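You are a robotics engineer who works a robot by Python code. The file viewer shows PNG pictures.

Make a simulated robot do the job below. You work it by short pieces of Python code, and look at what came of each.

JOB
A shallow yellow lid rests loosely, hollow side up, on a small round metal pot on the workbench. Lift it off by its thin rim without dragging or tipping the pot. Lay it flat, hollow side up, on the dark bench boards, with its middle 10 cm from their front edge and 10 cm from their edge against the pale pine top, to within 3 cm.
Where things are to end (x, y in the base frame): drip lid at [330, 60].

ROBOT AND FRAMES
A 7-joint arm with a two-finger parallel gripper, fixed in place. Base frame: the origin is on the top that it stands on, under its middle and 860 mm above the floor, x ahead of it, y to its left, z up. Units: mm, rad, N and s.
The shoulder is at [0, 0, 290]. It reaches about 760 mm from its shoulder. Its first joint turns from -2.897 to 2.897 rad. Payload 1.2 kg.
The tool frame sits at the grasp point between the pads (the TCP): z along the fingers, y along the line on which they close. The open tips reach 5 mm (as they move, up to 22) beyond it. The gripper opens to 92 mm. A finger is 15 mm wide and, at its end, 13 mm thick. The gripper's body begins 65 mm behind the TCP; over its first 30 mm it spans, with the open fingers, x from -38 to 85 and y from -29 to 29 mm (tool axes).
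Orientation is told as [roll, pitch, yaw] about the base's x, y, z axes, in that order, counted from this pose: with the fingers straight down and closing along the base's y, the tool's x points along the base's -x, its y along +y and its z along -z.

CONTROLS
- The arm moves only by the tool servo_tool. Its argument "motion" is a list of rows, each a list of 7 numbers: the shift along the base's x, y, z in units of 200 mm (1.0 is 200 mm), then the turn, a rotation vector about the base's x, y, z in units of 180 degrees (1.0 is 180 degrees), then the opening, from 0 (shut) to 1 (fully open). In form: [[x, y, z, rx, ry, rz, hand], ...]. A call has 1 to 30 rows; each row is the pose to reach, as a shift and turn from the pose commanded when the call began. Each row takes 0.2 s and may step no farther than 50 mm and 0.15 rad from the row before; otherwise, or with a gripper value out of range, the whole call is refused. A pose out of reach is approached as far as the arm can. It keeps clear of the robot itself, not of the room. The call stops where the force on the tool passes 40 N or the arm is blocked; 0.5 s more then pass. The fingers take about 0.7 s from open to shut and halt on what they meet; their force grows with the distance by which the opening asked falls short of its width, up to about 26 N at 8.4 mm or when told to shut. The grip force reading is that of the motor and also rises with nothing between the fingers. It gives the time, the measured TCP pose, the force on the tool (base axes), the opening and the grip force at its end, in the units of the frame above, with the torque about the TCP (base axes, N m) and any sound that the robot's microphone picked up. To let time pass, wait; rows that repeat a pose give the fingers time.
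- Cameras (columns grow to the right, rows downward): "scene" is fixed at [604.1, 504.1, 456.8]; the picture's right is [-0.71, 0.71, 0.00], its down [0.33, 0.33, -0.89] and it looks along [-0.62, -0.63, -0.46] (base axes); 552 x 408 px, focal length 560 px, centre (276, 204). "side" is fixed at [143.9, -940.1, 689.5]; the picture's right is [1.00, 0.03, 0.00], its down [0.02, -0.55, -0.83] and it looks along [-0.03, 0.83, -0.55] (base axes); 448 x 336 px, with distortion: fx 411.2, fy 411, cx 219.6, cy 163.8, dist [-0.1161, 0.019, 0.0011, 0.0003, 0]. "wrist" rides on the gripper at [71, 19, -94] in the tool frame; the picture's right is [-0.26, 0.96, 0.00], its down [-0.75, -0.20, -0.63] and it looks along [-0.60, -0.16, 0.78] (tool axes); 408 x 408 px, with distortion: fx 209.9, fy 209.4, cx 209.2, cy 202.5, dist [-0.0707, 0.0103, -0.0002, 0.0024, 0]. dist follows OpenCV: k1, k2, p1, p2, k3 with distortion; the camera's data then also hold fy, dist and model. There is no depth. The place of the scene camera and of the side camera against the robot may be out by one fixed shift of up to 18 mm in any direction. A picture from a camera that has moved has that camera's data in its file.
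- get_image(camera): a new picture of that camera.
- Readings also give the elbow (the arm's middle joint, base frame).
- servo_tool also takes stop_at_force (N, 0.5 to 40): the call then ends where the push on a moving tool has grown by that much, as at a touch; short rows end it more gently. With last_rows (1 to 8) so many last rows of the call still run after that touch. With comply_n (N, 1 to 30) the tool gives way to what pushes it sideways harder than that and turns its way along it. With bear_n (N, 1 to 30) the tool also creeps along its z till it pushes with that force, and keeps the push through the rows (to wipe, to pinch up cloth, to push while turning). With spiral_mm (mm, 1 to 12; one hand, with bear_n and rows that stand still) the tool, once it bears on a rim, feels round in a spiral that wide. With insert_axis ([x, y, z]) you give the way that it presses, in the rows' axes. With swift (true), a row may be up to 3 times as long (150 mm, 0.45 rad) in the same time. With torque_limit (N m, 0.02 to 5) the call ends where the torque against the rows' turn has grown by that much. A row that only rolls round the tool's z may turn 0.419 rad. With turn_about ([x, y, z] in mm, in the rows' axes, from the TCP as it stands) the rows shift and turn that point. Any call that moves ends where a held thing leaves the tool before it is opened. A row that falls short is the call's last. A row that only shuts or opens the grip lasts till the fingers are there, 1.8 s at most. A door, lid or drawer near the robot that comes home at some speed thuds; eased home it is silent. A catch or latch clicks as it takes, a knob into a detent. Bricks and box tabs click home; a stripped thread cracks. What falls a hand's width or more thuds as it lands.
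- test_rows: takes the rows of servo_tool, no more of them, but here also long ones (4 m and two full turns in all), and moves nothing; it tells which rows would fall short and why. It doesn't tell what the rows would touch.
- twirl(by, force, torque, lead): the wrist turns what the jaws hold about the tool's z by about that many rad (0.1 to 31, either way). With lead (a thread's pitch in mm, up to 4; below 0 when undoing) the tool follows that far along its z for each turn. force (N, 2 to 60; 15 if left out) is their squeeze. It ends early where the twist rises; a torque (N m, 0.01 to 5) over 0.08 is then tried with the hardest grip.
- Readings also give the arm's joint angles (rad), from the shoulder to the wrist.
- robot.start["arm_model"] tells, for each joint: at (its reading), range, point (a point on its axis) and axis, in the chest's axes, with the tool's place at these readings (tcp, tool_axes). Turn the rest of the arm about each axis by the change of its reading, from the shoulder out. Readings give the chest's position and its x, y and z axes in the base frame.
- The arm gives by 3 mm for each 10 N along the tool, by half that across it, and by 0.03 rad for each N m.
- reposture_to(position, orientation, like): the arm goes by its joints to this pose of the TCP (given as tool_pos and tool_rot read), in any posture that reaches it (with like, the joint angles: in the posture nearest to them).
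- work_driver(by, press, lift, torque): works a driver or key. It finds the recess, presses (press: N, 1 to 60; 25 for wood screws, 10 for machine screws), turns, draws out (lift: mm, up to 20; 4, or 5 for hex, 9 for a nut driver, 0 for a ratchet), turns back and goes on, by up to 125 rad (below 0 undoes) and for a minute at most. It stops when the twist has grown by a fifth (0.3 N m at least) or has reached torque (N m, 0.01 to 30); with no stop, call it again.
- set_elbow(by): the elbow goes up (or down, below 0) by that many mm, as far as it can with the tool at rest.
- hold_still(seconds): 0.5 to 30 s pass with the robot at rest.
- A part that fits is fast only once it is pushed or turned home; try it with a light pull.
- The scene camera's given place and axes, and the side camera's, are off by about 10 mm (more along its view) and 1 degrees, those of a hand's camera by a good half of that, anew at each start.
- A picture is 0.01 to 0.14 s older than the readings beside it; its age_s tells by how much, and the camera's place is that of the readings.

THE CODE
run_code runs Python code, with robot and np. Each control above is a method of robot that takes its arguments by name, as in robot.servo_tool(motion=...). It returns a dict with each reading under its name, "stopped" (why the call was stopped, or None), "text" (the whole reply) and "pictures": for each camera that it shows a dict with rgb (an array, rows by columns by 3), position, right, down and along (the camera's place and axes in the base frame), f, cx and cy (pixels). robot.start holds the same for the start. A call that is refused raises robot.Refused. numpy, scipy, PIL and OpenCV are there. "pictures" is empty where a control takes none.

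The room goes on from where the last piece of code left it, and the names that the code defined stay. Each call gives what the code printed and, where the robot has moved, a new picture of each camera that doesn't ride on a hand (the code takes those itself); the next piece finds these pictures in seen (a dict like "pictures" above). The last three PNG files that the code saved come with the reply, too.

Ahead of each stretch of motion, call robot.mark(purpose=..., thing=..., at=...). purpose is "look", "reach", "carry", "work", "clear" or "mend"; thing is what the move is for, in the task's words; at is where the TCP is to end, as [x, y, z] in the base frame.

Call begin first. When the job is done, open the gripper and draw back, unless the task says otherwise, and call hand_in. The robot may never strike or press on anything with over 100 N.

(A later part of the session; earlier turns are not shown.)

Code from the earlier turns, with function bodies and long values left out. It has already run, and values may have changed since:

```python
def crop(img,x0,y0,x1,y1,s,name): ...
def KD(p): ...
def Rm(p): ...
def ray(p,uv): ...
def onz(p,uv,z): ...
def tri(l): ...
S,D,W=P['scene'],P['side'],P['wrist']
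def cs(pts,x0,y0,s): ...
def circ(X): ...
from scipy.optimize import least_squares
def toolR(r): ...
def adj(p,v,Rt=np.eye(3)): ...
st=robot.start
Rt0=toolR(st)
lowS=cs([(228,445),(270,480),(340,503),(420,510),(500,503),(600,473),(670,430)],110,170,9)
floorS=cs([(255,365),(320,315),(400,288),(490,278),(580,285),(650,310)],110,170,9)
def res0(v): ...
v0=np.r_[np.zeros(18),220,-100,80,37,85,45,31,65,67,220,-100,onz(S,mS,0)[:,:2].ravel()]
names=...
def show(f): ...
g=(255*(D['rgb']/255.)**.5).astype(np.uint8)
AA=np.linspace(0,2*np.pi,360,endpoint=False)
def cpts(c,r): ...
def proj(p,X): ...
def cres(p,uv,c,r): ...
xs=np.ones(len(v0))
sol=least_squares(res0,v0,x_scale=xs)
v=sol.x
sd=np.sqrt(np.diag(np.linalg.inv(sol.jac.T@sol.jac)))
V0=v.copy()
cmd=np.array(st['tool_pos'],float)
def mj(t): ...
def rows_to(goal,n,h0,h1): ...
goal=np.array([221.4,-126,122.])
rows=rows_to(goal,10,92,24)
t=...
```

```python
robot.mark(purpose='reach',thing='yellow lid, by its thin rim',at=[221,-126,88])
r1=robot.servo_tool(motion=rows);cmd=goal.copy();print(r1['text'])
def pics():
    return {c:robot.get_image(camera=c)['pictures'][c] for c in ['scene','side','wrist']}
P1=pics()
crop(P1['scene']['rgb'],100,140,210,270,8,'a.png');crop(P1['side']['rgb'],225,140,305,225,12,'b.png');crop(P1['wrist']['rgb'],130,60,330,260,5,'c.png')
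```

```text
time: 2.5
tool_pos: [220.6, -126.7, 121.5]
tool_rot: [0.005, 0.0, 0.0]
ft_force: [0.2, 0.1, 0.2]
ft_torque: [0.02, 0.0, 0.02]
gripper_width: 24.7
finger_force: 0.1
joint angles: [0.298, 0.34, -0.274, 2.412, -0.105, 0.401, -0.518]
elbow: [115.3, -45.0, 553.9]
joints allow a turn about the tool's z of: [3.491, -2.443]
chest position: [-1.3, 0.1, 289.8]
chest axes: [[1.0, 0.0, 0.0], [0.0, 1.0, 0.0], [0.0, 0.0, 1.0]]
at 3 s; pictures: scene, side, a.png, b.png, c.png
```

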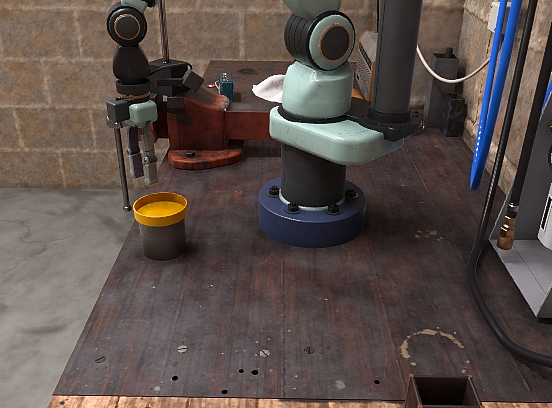

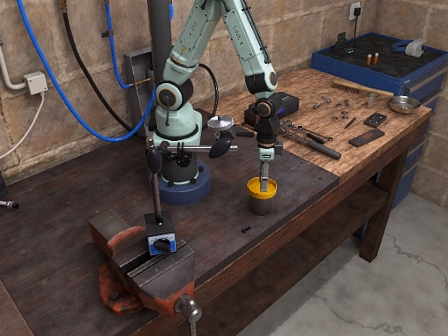

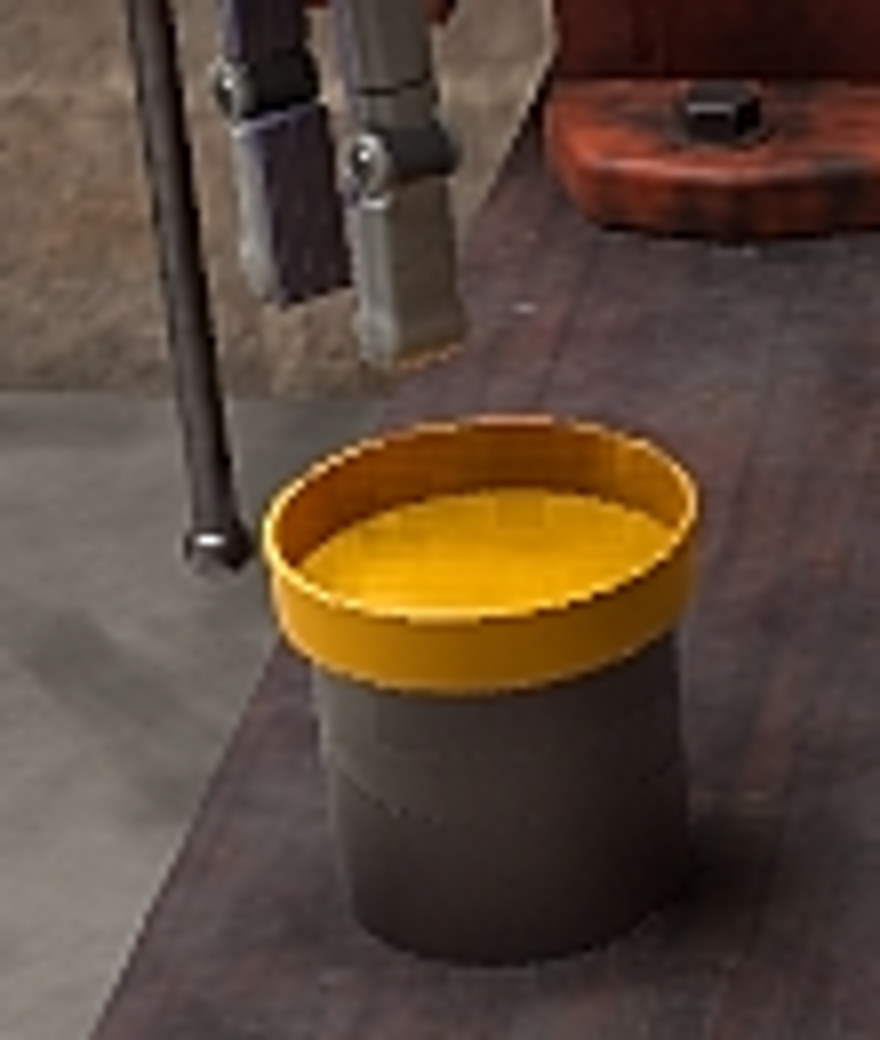

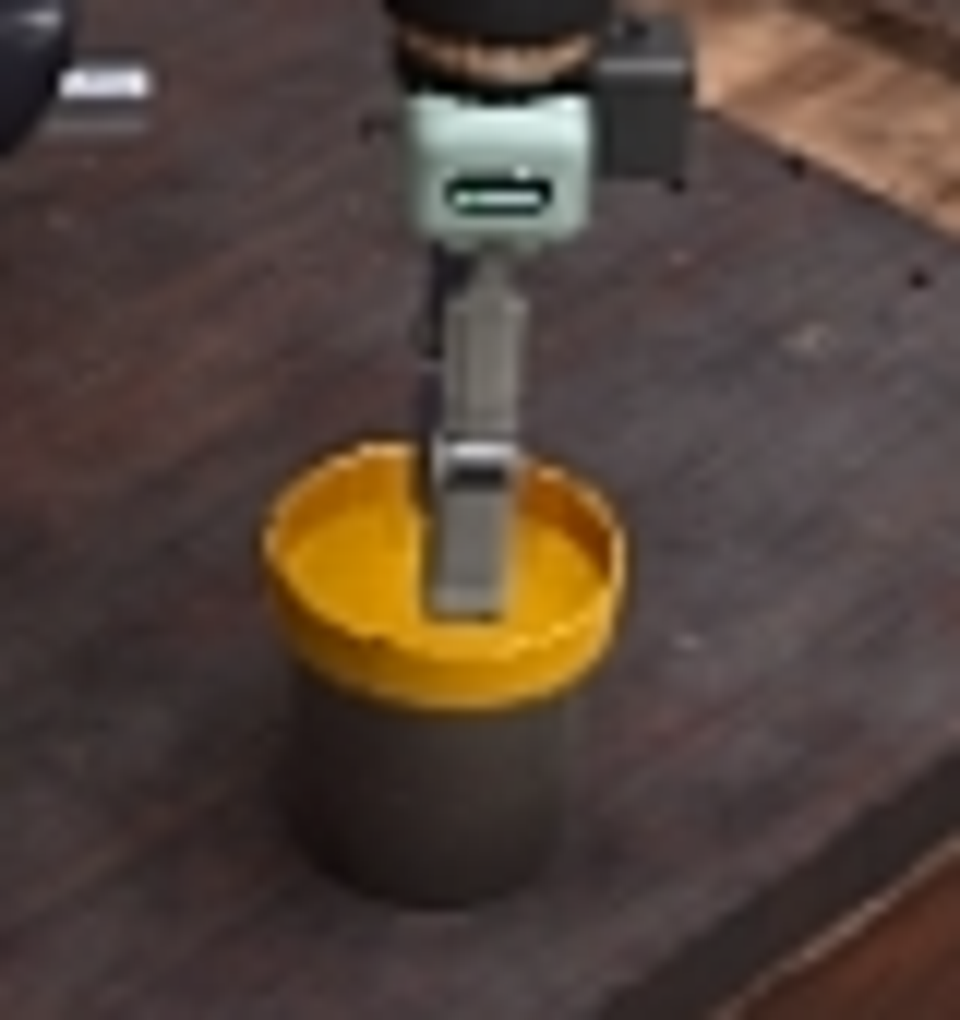

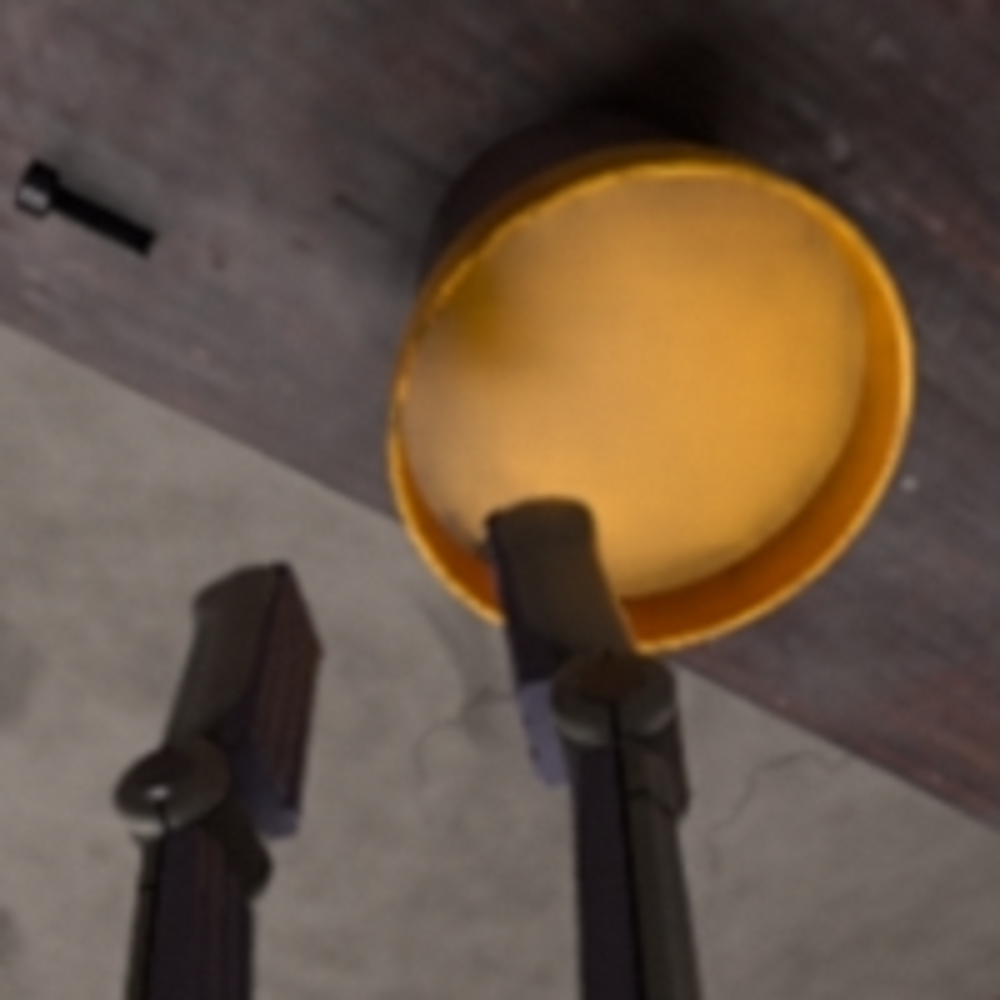

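```python
W1=P1['wrist'];T1=np.array(r1['tool_pos']);Rt1=toolR(r1)
rimW1=cs([(395,440),(404,380),(440,300),(500,235),(560,193),(620,173),(690,166),(770,180),(840,222),(890,290),(908,370),(896,460),(850,545),(780,606),(700,641),(650,650),(480,610),(430,560),(403,500)],130,60,5)
floorW1=cs([(866,350),(858,410),(825,480),(770,540),(700,580),(640,596),(440,520),(415,470)],130,60,5)
lowW1=cs([(480,218),(540,176),(600,152),(660,143)],130,60,5)
fW1=cs([(285,561),(325,652),(490,515)],130,60,5)
fS1=cs([(283,309),(355,287)],100,140,8)
def res1(v):
    o=res0(v[:47])[:-13];s=adj(S,v[0:6]);w=adj(W1,v[12:18],Rt1);c=v[18:21];r=v[21];zl,zf=v[25:27];e,rl,rf,hw=v[47:51]
    X=np.array([[hw,-12.35,e],[-hw,-12.35,e],[hw,12.35,e]])
    return np.r_[o,cres(s,lowS,np.r_[c[:2],zl],rl)/.5,cres(s,floorS,np.r_[c[:2],zf],rf)/.5,cres(w,rimW1,c,r)/.5,cres(w,floorW1,np.r_[c[:2],zf],rf)/.6,cres(w,lowW1,np.r_[c[:2],zl],rl)/.7,(proj(w,T1+X@Rt1.T)-fW1).ravel()/.8,(proj(s,T1+X[[1,0]]@Rt1.T)-fS1).ravel()/.6]
sol=least_squares(res1,np.r_[V0,21,38,36,7.5],x_scale=np.r_[xs,1,1,1,1]);v=sol.x
sd=np.sqrt(np.diag(np.linalg.inv(sol.jac.T@sol.jac)))
print(sol.cost,np.round(sol.fun[-54:],1));print(v[:18].reshape(3,6));print(v[18:29],sd[18:29]);print(v[47:],sd[47:]);print(v[29:47].reshape(-1,2))
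V1=v.copy()
s=adj(S,v[:6]);w=adj(W,v[12:18],Rt0)
print('front',onz(s,[(135,219),(100,295),(52,394.5)],0).round(),onz(w,cs([(0,27),(195,127),(360,220),(519,306)],0,0,2),0).round())
print('pine',onz(s,[(52,394.5),(200,397),(400,400),(540,403)],0).round())
```

```text
35.00941661545063 [-0.1 -0.2 -0.3 -0.2 -0.1  0.5  0.4  1.6  0.4 -0.1 -0.3 -0.6 -1.   0.6
  0.7  0.1  0.1 -1.4 -0.8 -0.2  0.1  0.9  1.5  1.7  0.3 -1.2 -1.1 -0.5
  0.1  0.4  0.3  0.7 -0.2 -0.2  0.  -0.   0.3  0.3 -0.2 -0.   0.2  0.2
 -0.1 -0.3  2.1 -0.1  0.8 -0.1 -2.2  0.2 -0.2 -0.1 -0.2 -0.5]
[[-10.4    16.374  -6.795   0.016   0.001   0.009]
 [ -0.129  11.076   6.395  -0.001   0.002  -0.002]
 [ -0.161  -1.007  -1.904   0.001  -0.007  -0.002]]
[221.548 -89.165  75.122  37.319  84.51   44.563  29.529  60.9    61.713
 222.154 -89.011] [0.309 0.307 0.437 0.152 0.397 0.583 0.768 0.597 0.7   0.884 0.916]
[21.387 37.435 35.477  7.491] [0.664 0.346 0.364 0.323]
[[327.003  99.918]
 [263.961 169.931]
 [358.895 130.546]
 [332.96  182.03 ]
 [300.739 172.236]
 [291.214 183.713]
 [463.759  63.32 ]
 [402.656  50.008]
 [222.863 201.26 ]]
front [[ 205. -195.    0.]
 [ 345.  -54.    0.]
 [ 464.   64.    0.]] [[ 143. -262.    0.]
 [ 242. -159.    0.]
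 [ 345.  -58.    0.]
 [ 461.   64.    0.]]
pine [[464.  64.   0.]
 [356. 172.  -0.]
 [209. 317.   0.]
 [108. 419.   0.]]
at 3 s; pictures: none, as the robot has not moved
```

```python
def rel(d,n,h0,h1):
    d=np.array(d,float)
    return [[*(d*mj((i+1)/n)/200),0,0,0,(h0+(h1-h0)*(i+1)/n)/92] for i in range(n)]
robot.mark(purpose='reach',thing='yellow lid, by its thin rim',at=[221.5,-125.8,87])
r2=robot.servo_tool(motion=rel(np.array([221.5,-125.8,87])-T1,5,24,16),stop_at_force=5);print(r2['text'])
P2=pics()
crop(P2['scene']['rgb'],100,140,210,270,8,'a.png');crop(P2['side']['rgb'],225,140,305,225,12,'b.png');crop(P2['wrist']['rgb'],140,80,360,280,5,'c.png')
```

```text
time: 4.4
tool_pos: [222.2, -125.5, 85.3]
tool_rot: [0.007, 0.0, 0.0]
ft_force: [-0.5, 0.4, -0.2]
ft_torque: [-0.01, 0.02, 0.02]
gripper_width: 17.2
finger_force: 0.0
joint angles: [0.311, 0.48, -0.26, 2.414, -0.127, 0.264, -0.51]
elbow: [150.2, -55.6, 535.9]
joints allow a turn about the tool's z of: [3.491, -2.443]
chest position: [-1.3, 0.1, 289.8]
chest axes: [[1.0, 0.0, 0.0], [0.0, 1.0, 0.0], [0.0, 0.0, 1.0]]
at 4 s; pictures: scene, side, a.png, b.png, c.png
```

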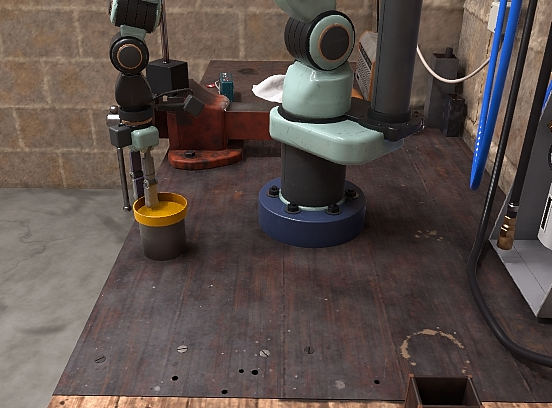

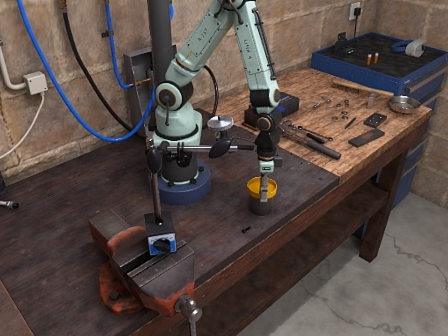

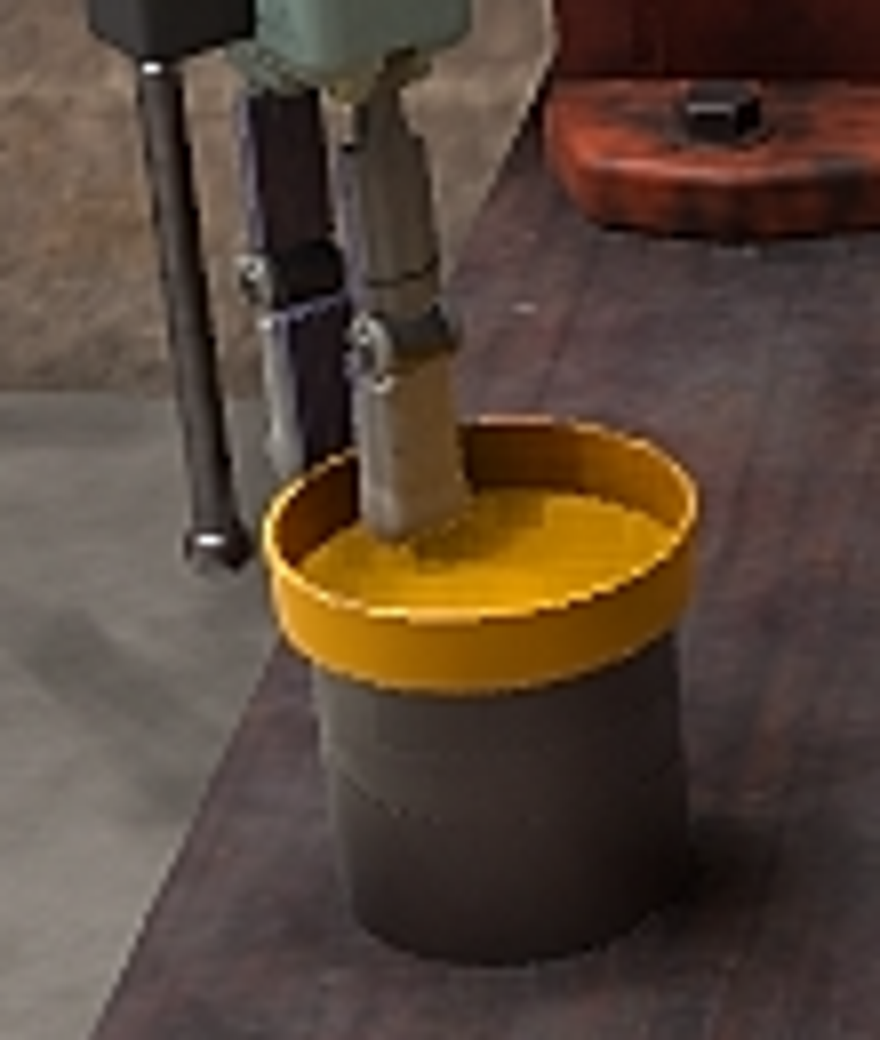

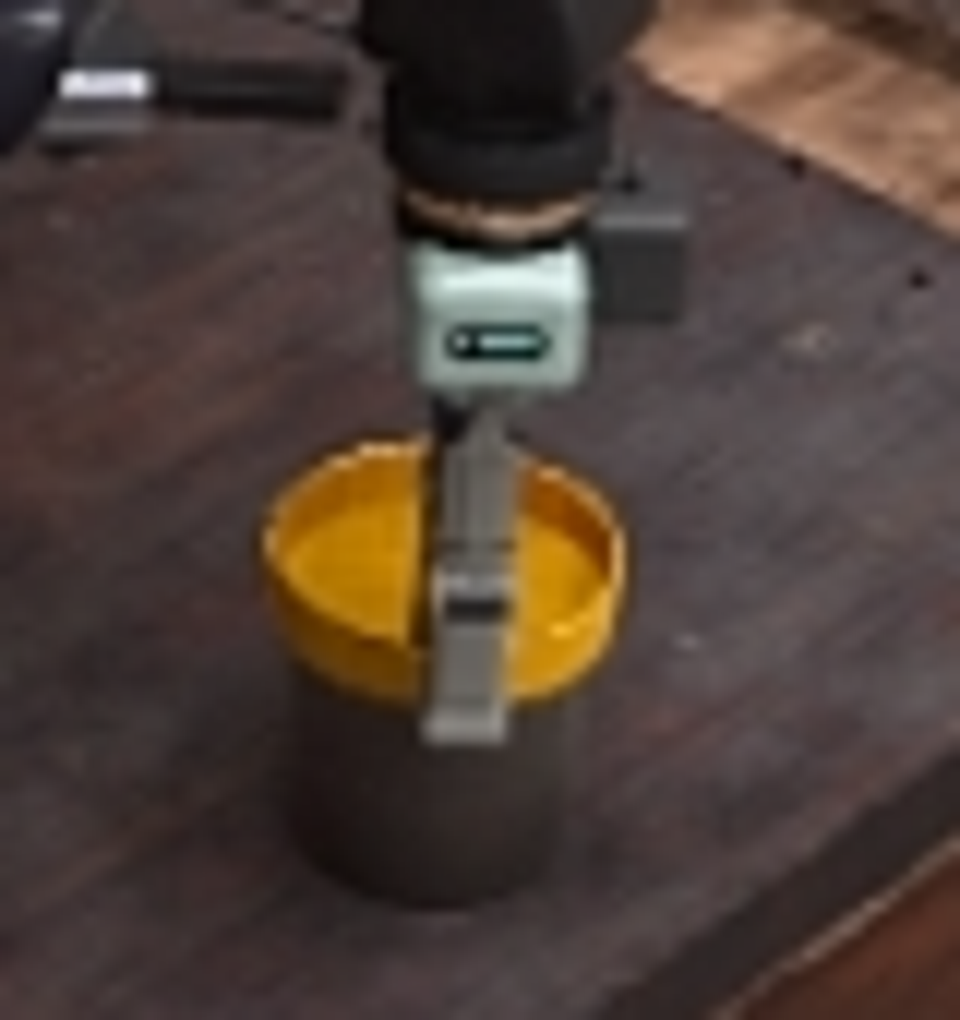

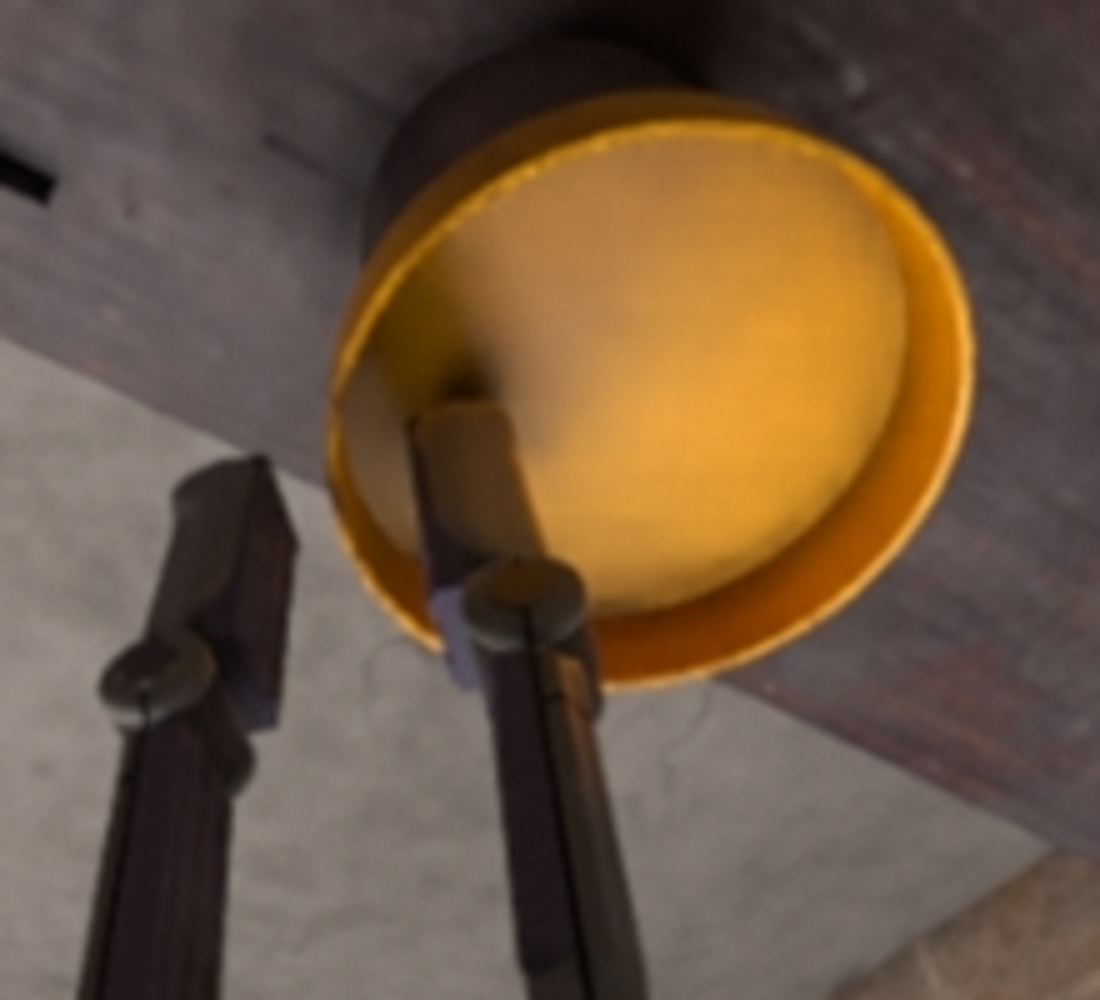

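```python
T2=np.array(r2['tool_pos']);Rt2=toolR(r2);w2=adj(P2['wrist'],V1[12:18],Rt2)
rimW2=cs([(332,450),(345,370),(390,283),(470,205),(560,152),(680,125),(800,143),(900,200),(955,285),(968,370),(945,470),(880,570),(790,642),(700,677),(620,686),(420,632),(365,570)],140,80,5)
print(circ(onz(w2,rimW2,75.1)))
print(onz(w2,cs([(265,455),(302,545),(408,420)],140,80,5),T2[2]-21.6))
```

```text
[221.3 -88.9  37.1   0.3]
[[ 215.334 -134.656   63.7  ]
 [ 230.226 -134.109   63.7  ]
 [ 215.267 -115.699   63.7  ]]
at 4 s; pictures: none, as the robot has not moved
```

```python
r3=robot.servo_tool(motion=[[0,0,0,0,0,0,0]]);print(r3['text'])
P3=pics()
crop(P3['scene']['rgb'],100,140,210,270,8,'a.png');crop(P3['wrist']['rgb'],140,80,360,280,5,'c.png')
```

```text
time: 5.0
tool_pos: [222.3, -125.4, 85.3]
tool_rot: [0.007, 0.0, 0.0]
ft_force: [0.8, -0.4, 0.4]
mean force: [-0.76, -0.08, 0.15]
ft_torque: [0.02, -0.05, 0.01]
gripper_width: 4.2
finger_force: 22.9
joint angles: [0.311, 0.48, -0.26, 2.414, -0.129, 0.264, -0.51]
elbow: [150.2, -55.6, 535.9]
joints allow a turn about the tool's z of: [3.491, -2.443]
chest position: [-1.3, 0.1, 289.8]
chest axes: [[1.0, 0.0, 0.0], [0.0, 1.0, 0.0], [0.0, 0.0, 1.0]]
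at 5 s; pictures: scene, side, a.png, c.png
```

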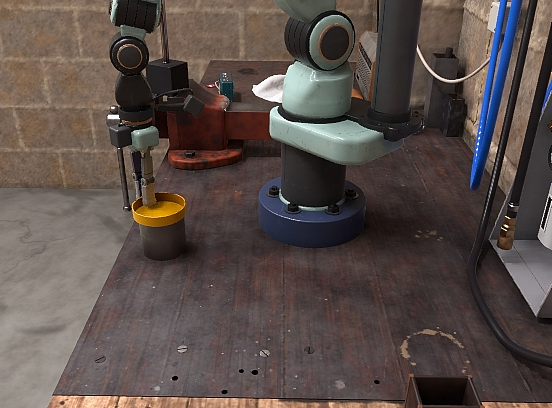

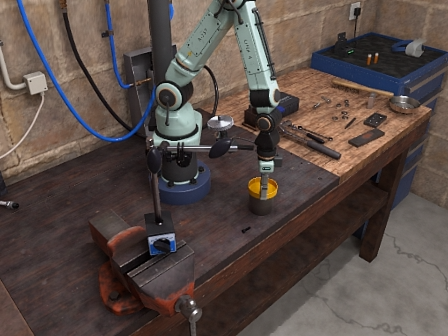

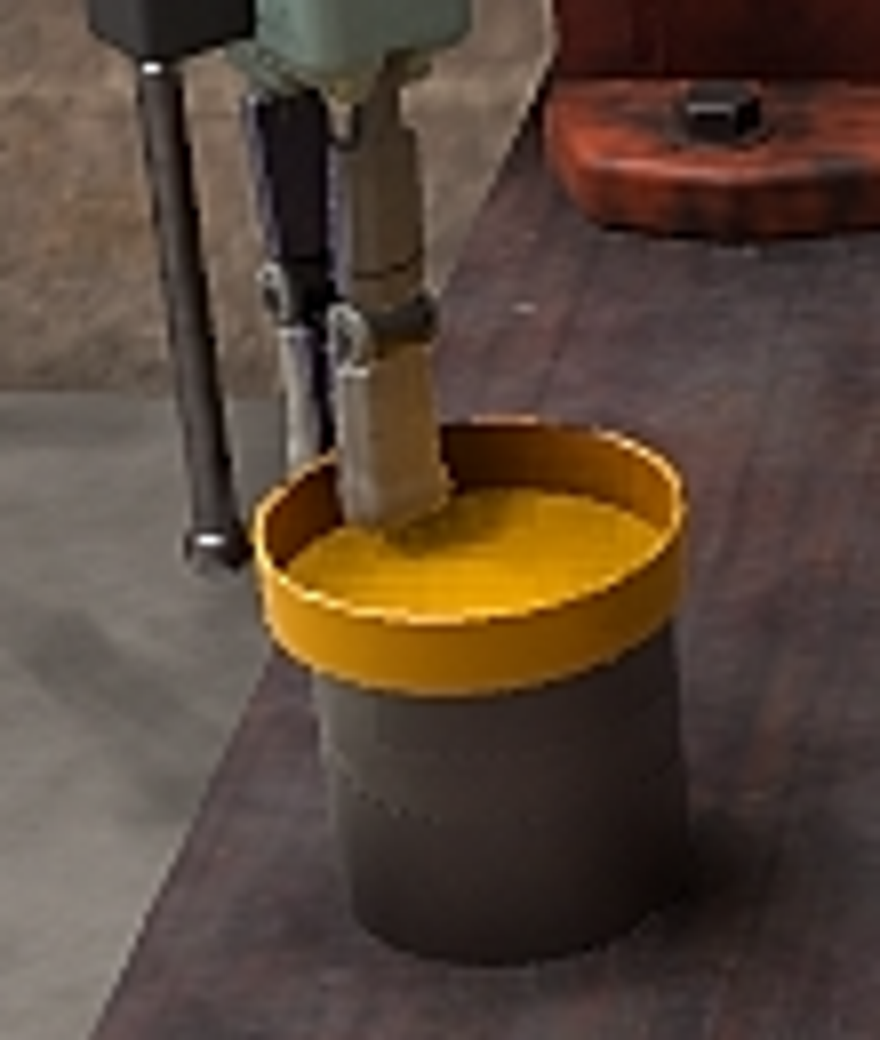

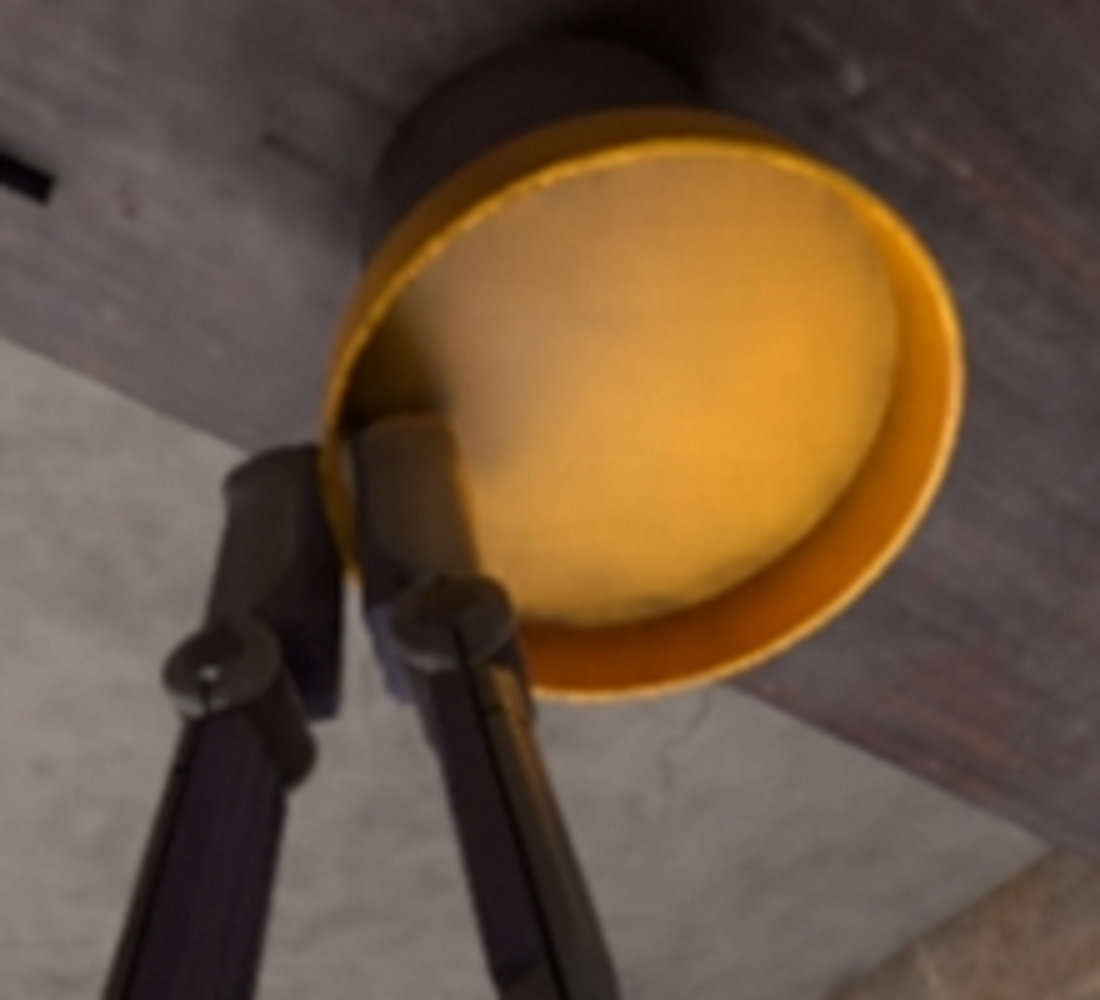

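```python
T3=np.array(r3['tool_pos'])
robot.mark(purpose='carry',thing='yellow lid',at=[325,24.5,25])
d=np.array([325,24.5,42])-T3
B=np.array([[0,0,0],[0,0,45],[0,0,75],[d[0],d[1],55],[d[0],d[1],d[2]+35],d])
from math import comb
tt=np.linspace(0,1,400);C=sum(comb(5,k)*(tt**k*(1-tt)**(5-k))[:,None]*B[k] for k in range(6))
L=np.r_[0,np.cumsum(np.linalg.norm(np.diff(C,axis=0),axis=1))];n=14
pts=np.array([[np.interp(mj((i+1)/n)*L[-1],L,C[:,j]) for j in range(3)] for i in range(n)]);print(pts.round(1))
r4=robot.servo_tool(motion=[[*(p/200),0,0,0,0] for p in pts]);print(r4['text'])
P4=pics()
crop(P4['scene']['rgb'],110,200,260,380,6,'a.png');crop(P4['side']['rgb'],235,130,345,225,10,'b.png');crop(P4['wrist']['rgb'],140,80,360,280,5,'c.png')
```

```text
[[  0.    0.    3.8]
 [  0.3   0.4  14.5]
 [  3.    4.3  30. ]
 [ 11.9  17.3  43.3]
 [ 25.2  36.8  48.8]
 [ 40.2  58.7  48.3]
 [ 55.7  81.3  43.1]
 [ 70.5 102.9  33.9]
 [ 83.6 122.   21. ]
 [ 93.8 137.    4.7]
 [100.  146.  -13.1]
 [102.3 149.3 -28.9]
 [102.7 149.9 -39.5]
 [102.7 149.9 -43.3]]
time: 8.2
tool_pos: [325.1, 25.0, 44.4]
tool_rot: [0.004, -0.001, 0.0]
ft_force: [0.3, 0.6, 1.0]
ft_torque: [0.02, 0.0, 0.02]
gripper_width: 4.0
finger_force: 24.3
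joint angles: [-0.063, 0.721, 0.014, 2.108, 0.005, 0.312, 0.072]
elbow: [214.8, 15.1, 487.4]
joints allow a turn about the tool's z of: [2.967, -3.142]
chest position: [-1.3, 0.1, 289.8]
chest axes: [[1.0, 0.0, 0.0], [0.0, 1.0, 0.0], [0.0, 0.0, 1.0]]
at 8 s; pictures: scene, side, a.png, b.png, c.png
```

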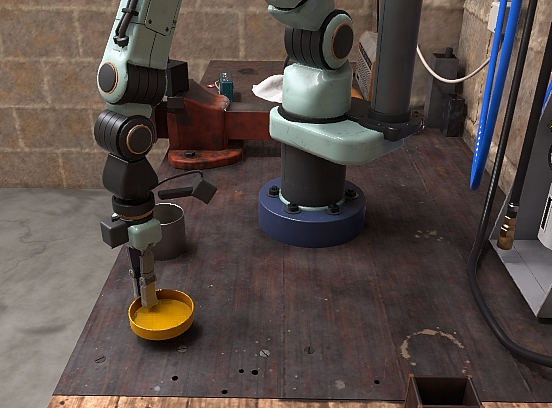

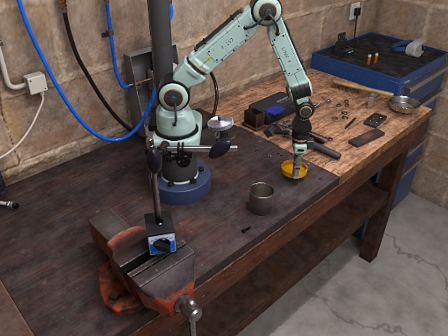

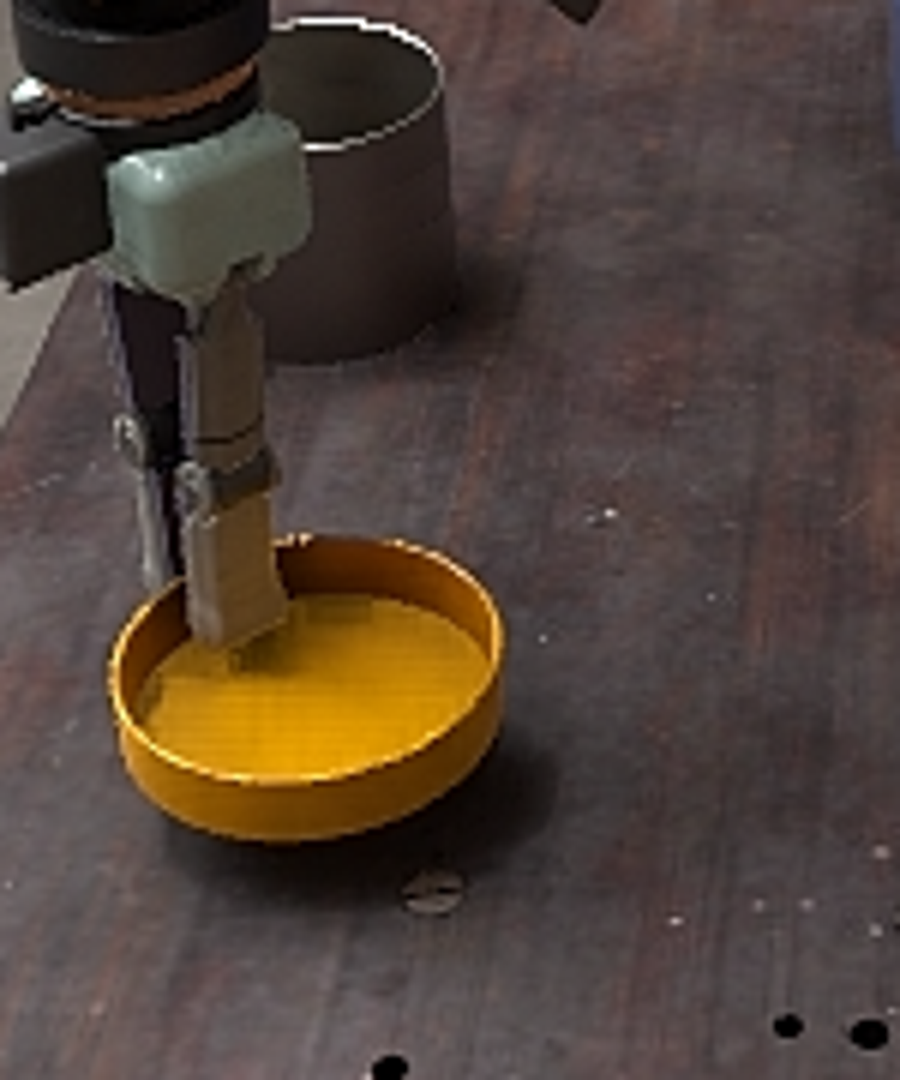

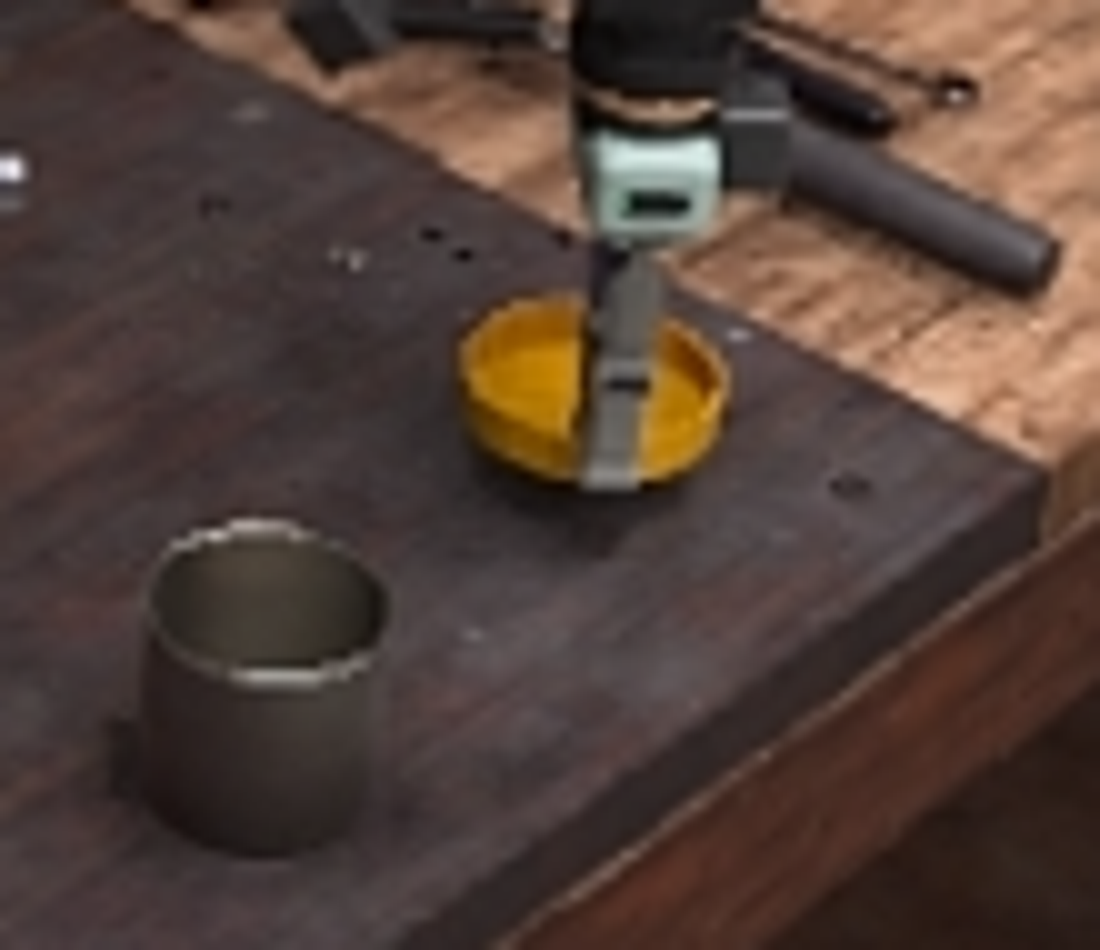

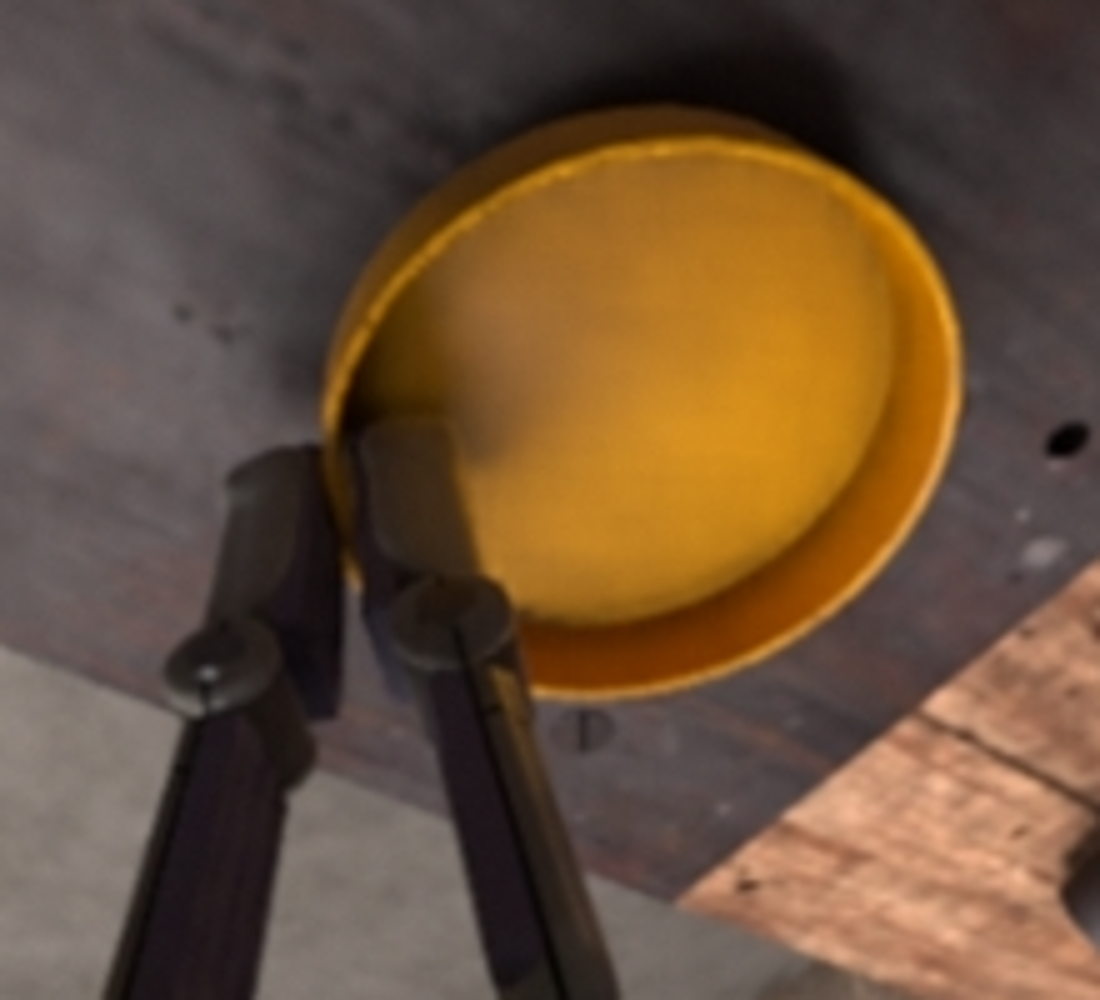

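```python
r5=robot.servo_tool(motion=[[-1/200*min(1,z/14),0,-z/200,0,0,0,0] for z in [4,9,13.5,16.5,18.5,20,21,22]],stop_at_force=3);print(r5['text'],r5['stopped'])
P5=pics()
crop(P5['scene']['rgb'],110,260,230,380,8,'a.png');crop(P5['side']['rgb'],235,130,345,225,10,'b.png');crop(P5['wrist']['rgb'],140,80,360,280,5,'c.png')
```

```text
time: 10.1
tool_pos: [324.4, 24.1, 25.2]
tool_rot: [0.006, 0.001, 0.0]
ft_force: [0.2, -0.1, 1.3]
ft_torque: [0.03, 0.02, -0.02]
gripper_width: 4.0
finger_force: 23.5
joint angles: [-0.061, 0.782, 0.014, 2.096, 0.005, 0.267, 0.07]
elbow: [225.7, 16.7, 475.7]
joints allow a turn about the tool's z of: [2.967, -3.142]
chest position: [-1.3, 0.1, 289.8]
chest axes: [[1.0, 0.0, 0.0], [0.0, 1.0, 0.0], [0.0, 0.0, 1.0]]
stopped in row 7: the force on the tool changed by as much as was asked; the commanded pose now lies on the row's line, as far along as the tool got stopped in row 7: the force on the tool changed by as much as was asked; the commanded pose now lies on the row's line, as far along as the tool got
at 10 s; pictures: scene, side, a.png, b.png, c.png
```

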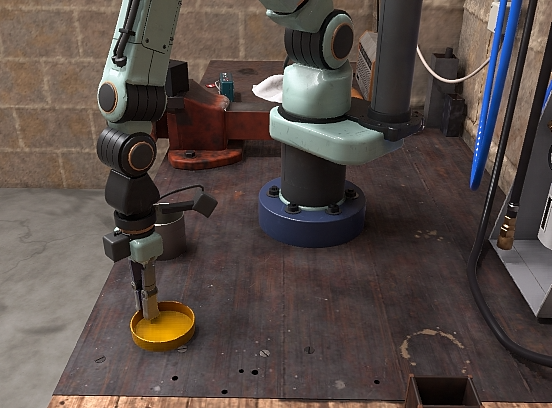

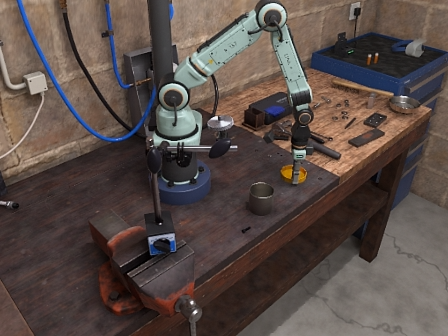

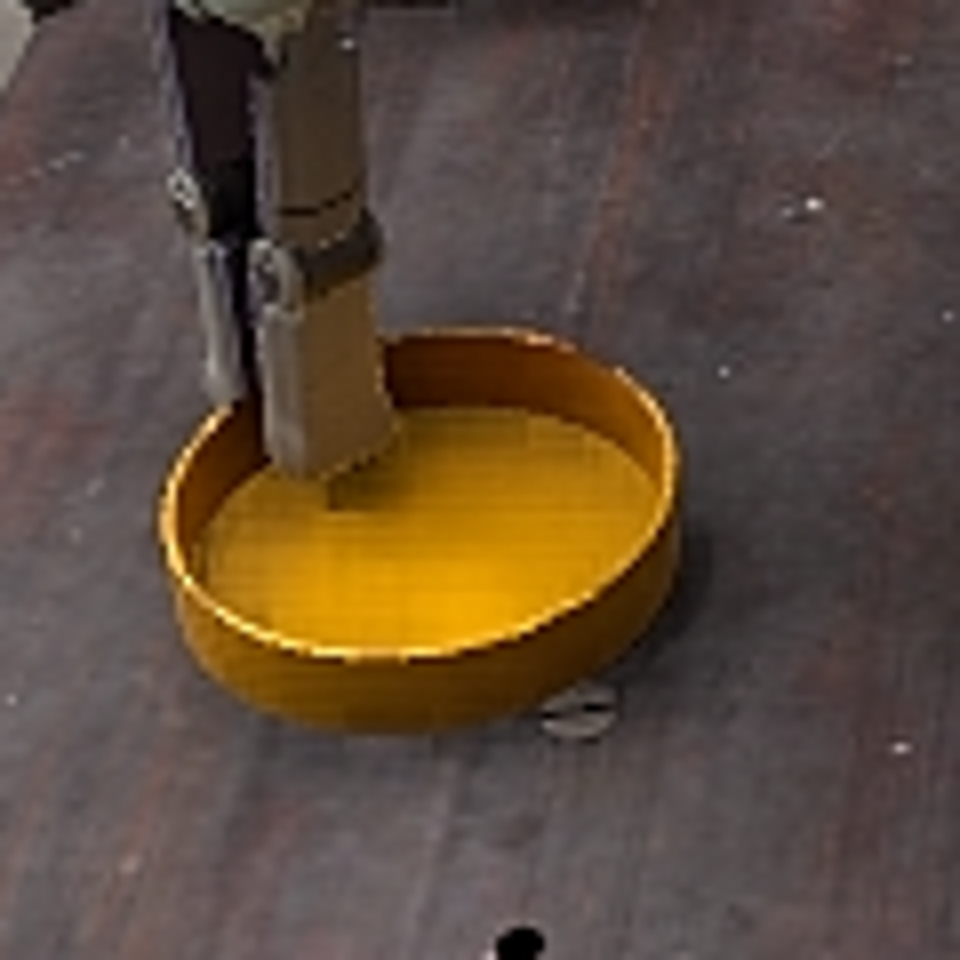

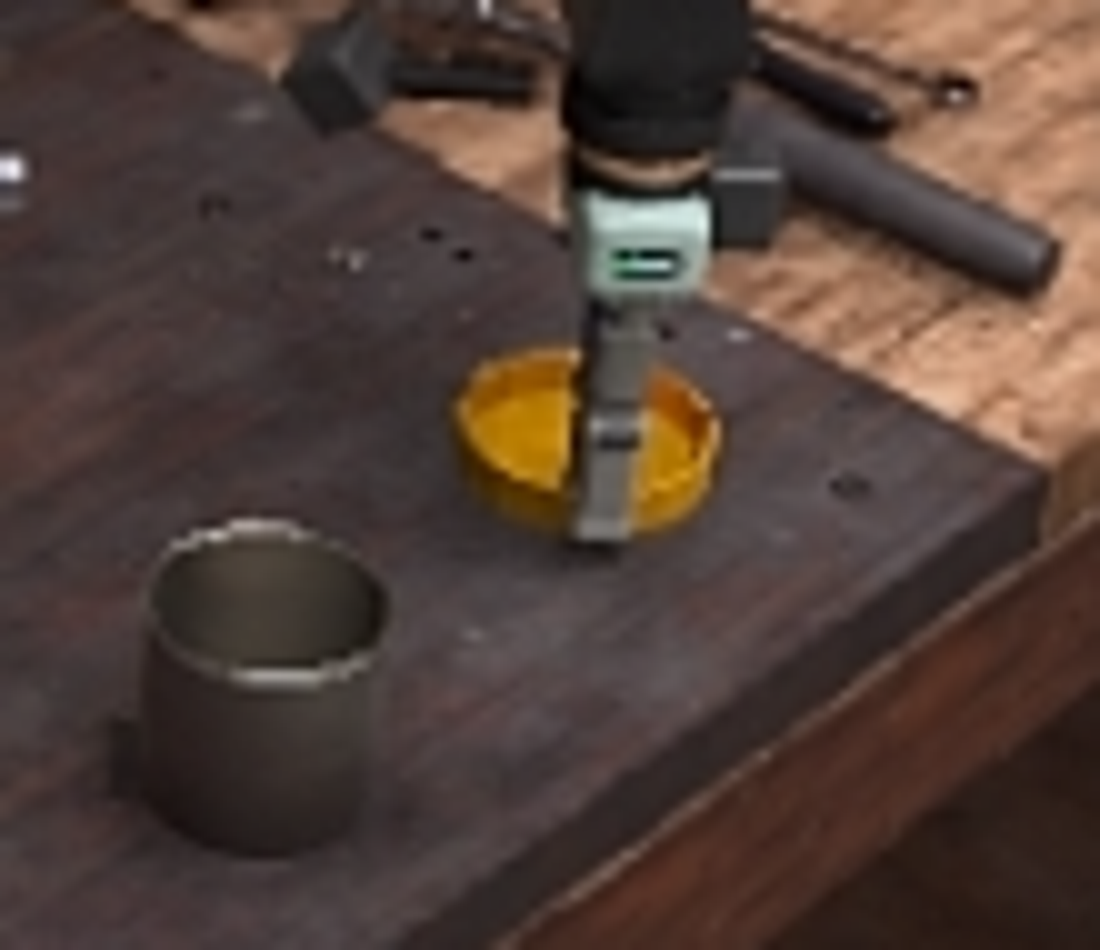

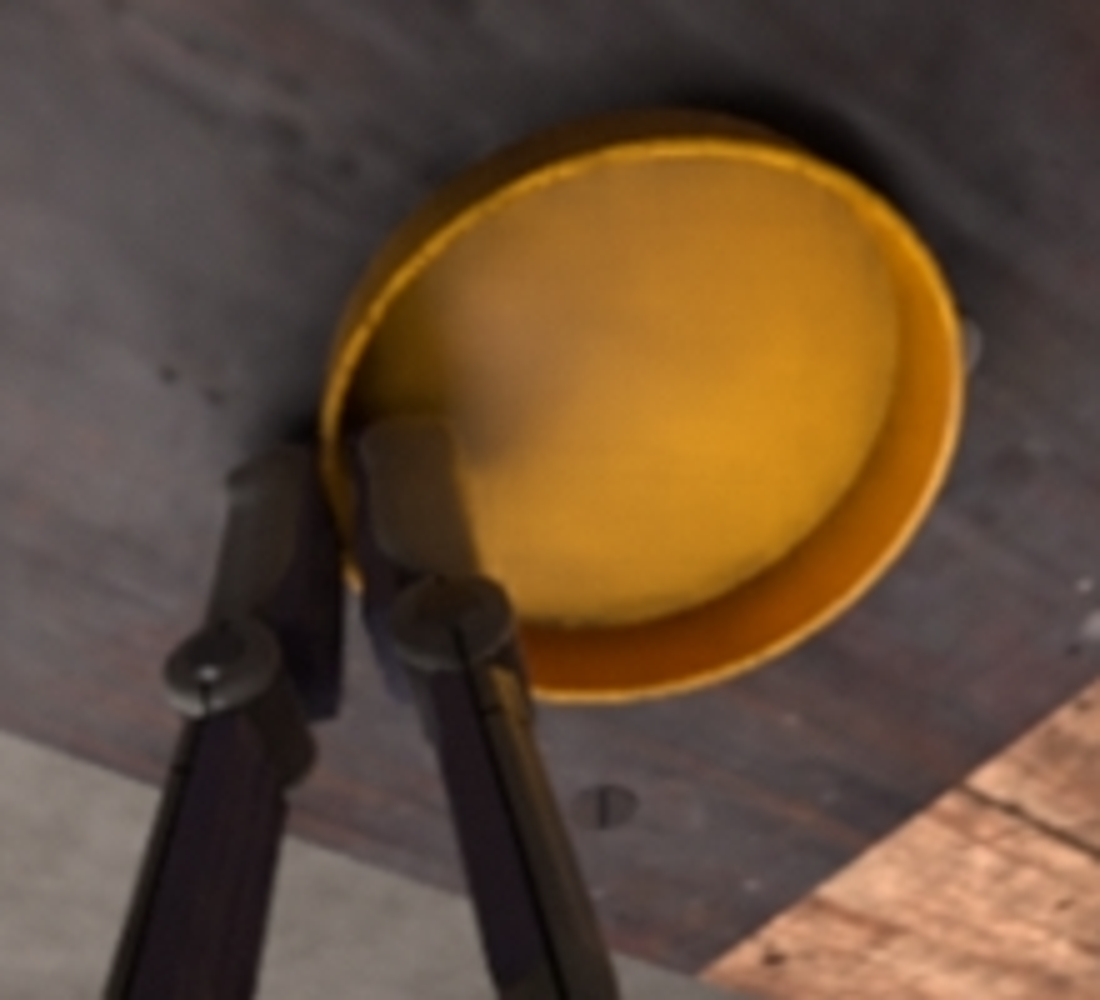

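```python
robot.mark(purpose='clear',thing='yellow lid',at=[324,24,185])
ra=robot.servo_tool(motion=[[0,0,0,0,0,0,24/92]]);print(ra['gripper_width'],ra['finger_force'])
if ra['gripper_width']>15:
    zs=[160*mj((i+1)/8) for i in range(8)];hs=[24,24,24,45,70,92,92,92]
    r6=robot.servo_tool(motion=[[0,0,z/200,0,0,0,h/92] for z,h in zip(zs,hs)]);print(r6['text'])
P6=pics()
crop(P6['scene']['rgb'],110,260,230,380,8,'a.png');crop(P6['side']['rgb'],235,130,345,225,10,'b.png');crop(P6['wrist']['rgb'],0,0,408,408,2,'c.png')
```

```text
24.2 0.0
time: 12.6
tool_pos: [323.7, 25.1, 185.2]
tool_rot: [0.004, -0.001, 0.0]
ft_force: [-0.1, 0.5, -0.5]
ft_torque: [-0.02, 0.01, -0.01]
gripper_width: 91.9
finger_force: 0.0
joint angles: [-0.059, 0.309, 0.017, 2.075, 0.003, 0.756, 0.075]
elbow: [118.4, 6.9, 556.4]
joints allow a turn about the tool's z of: [2.967, -3.142]
chest position: [-1.3, 0.1, 289.8]
chest axes: [[1.0, 0.0, 0.0], [0.0, 1.0, 0.0], [0.0, 0.0, 1.0]]
at 13 s; pictures: scene, side, a.png, b.png, c.png
```

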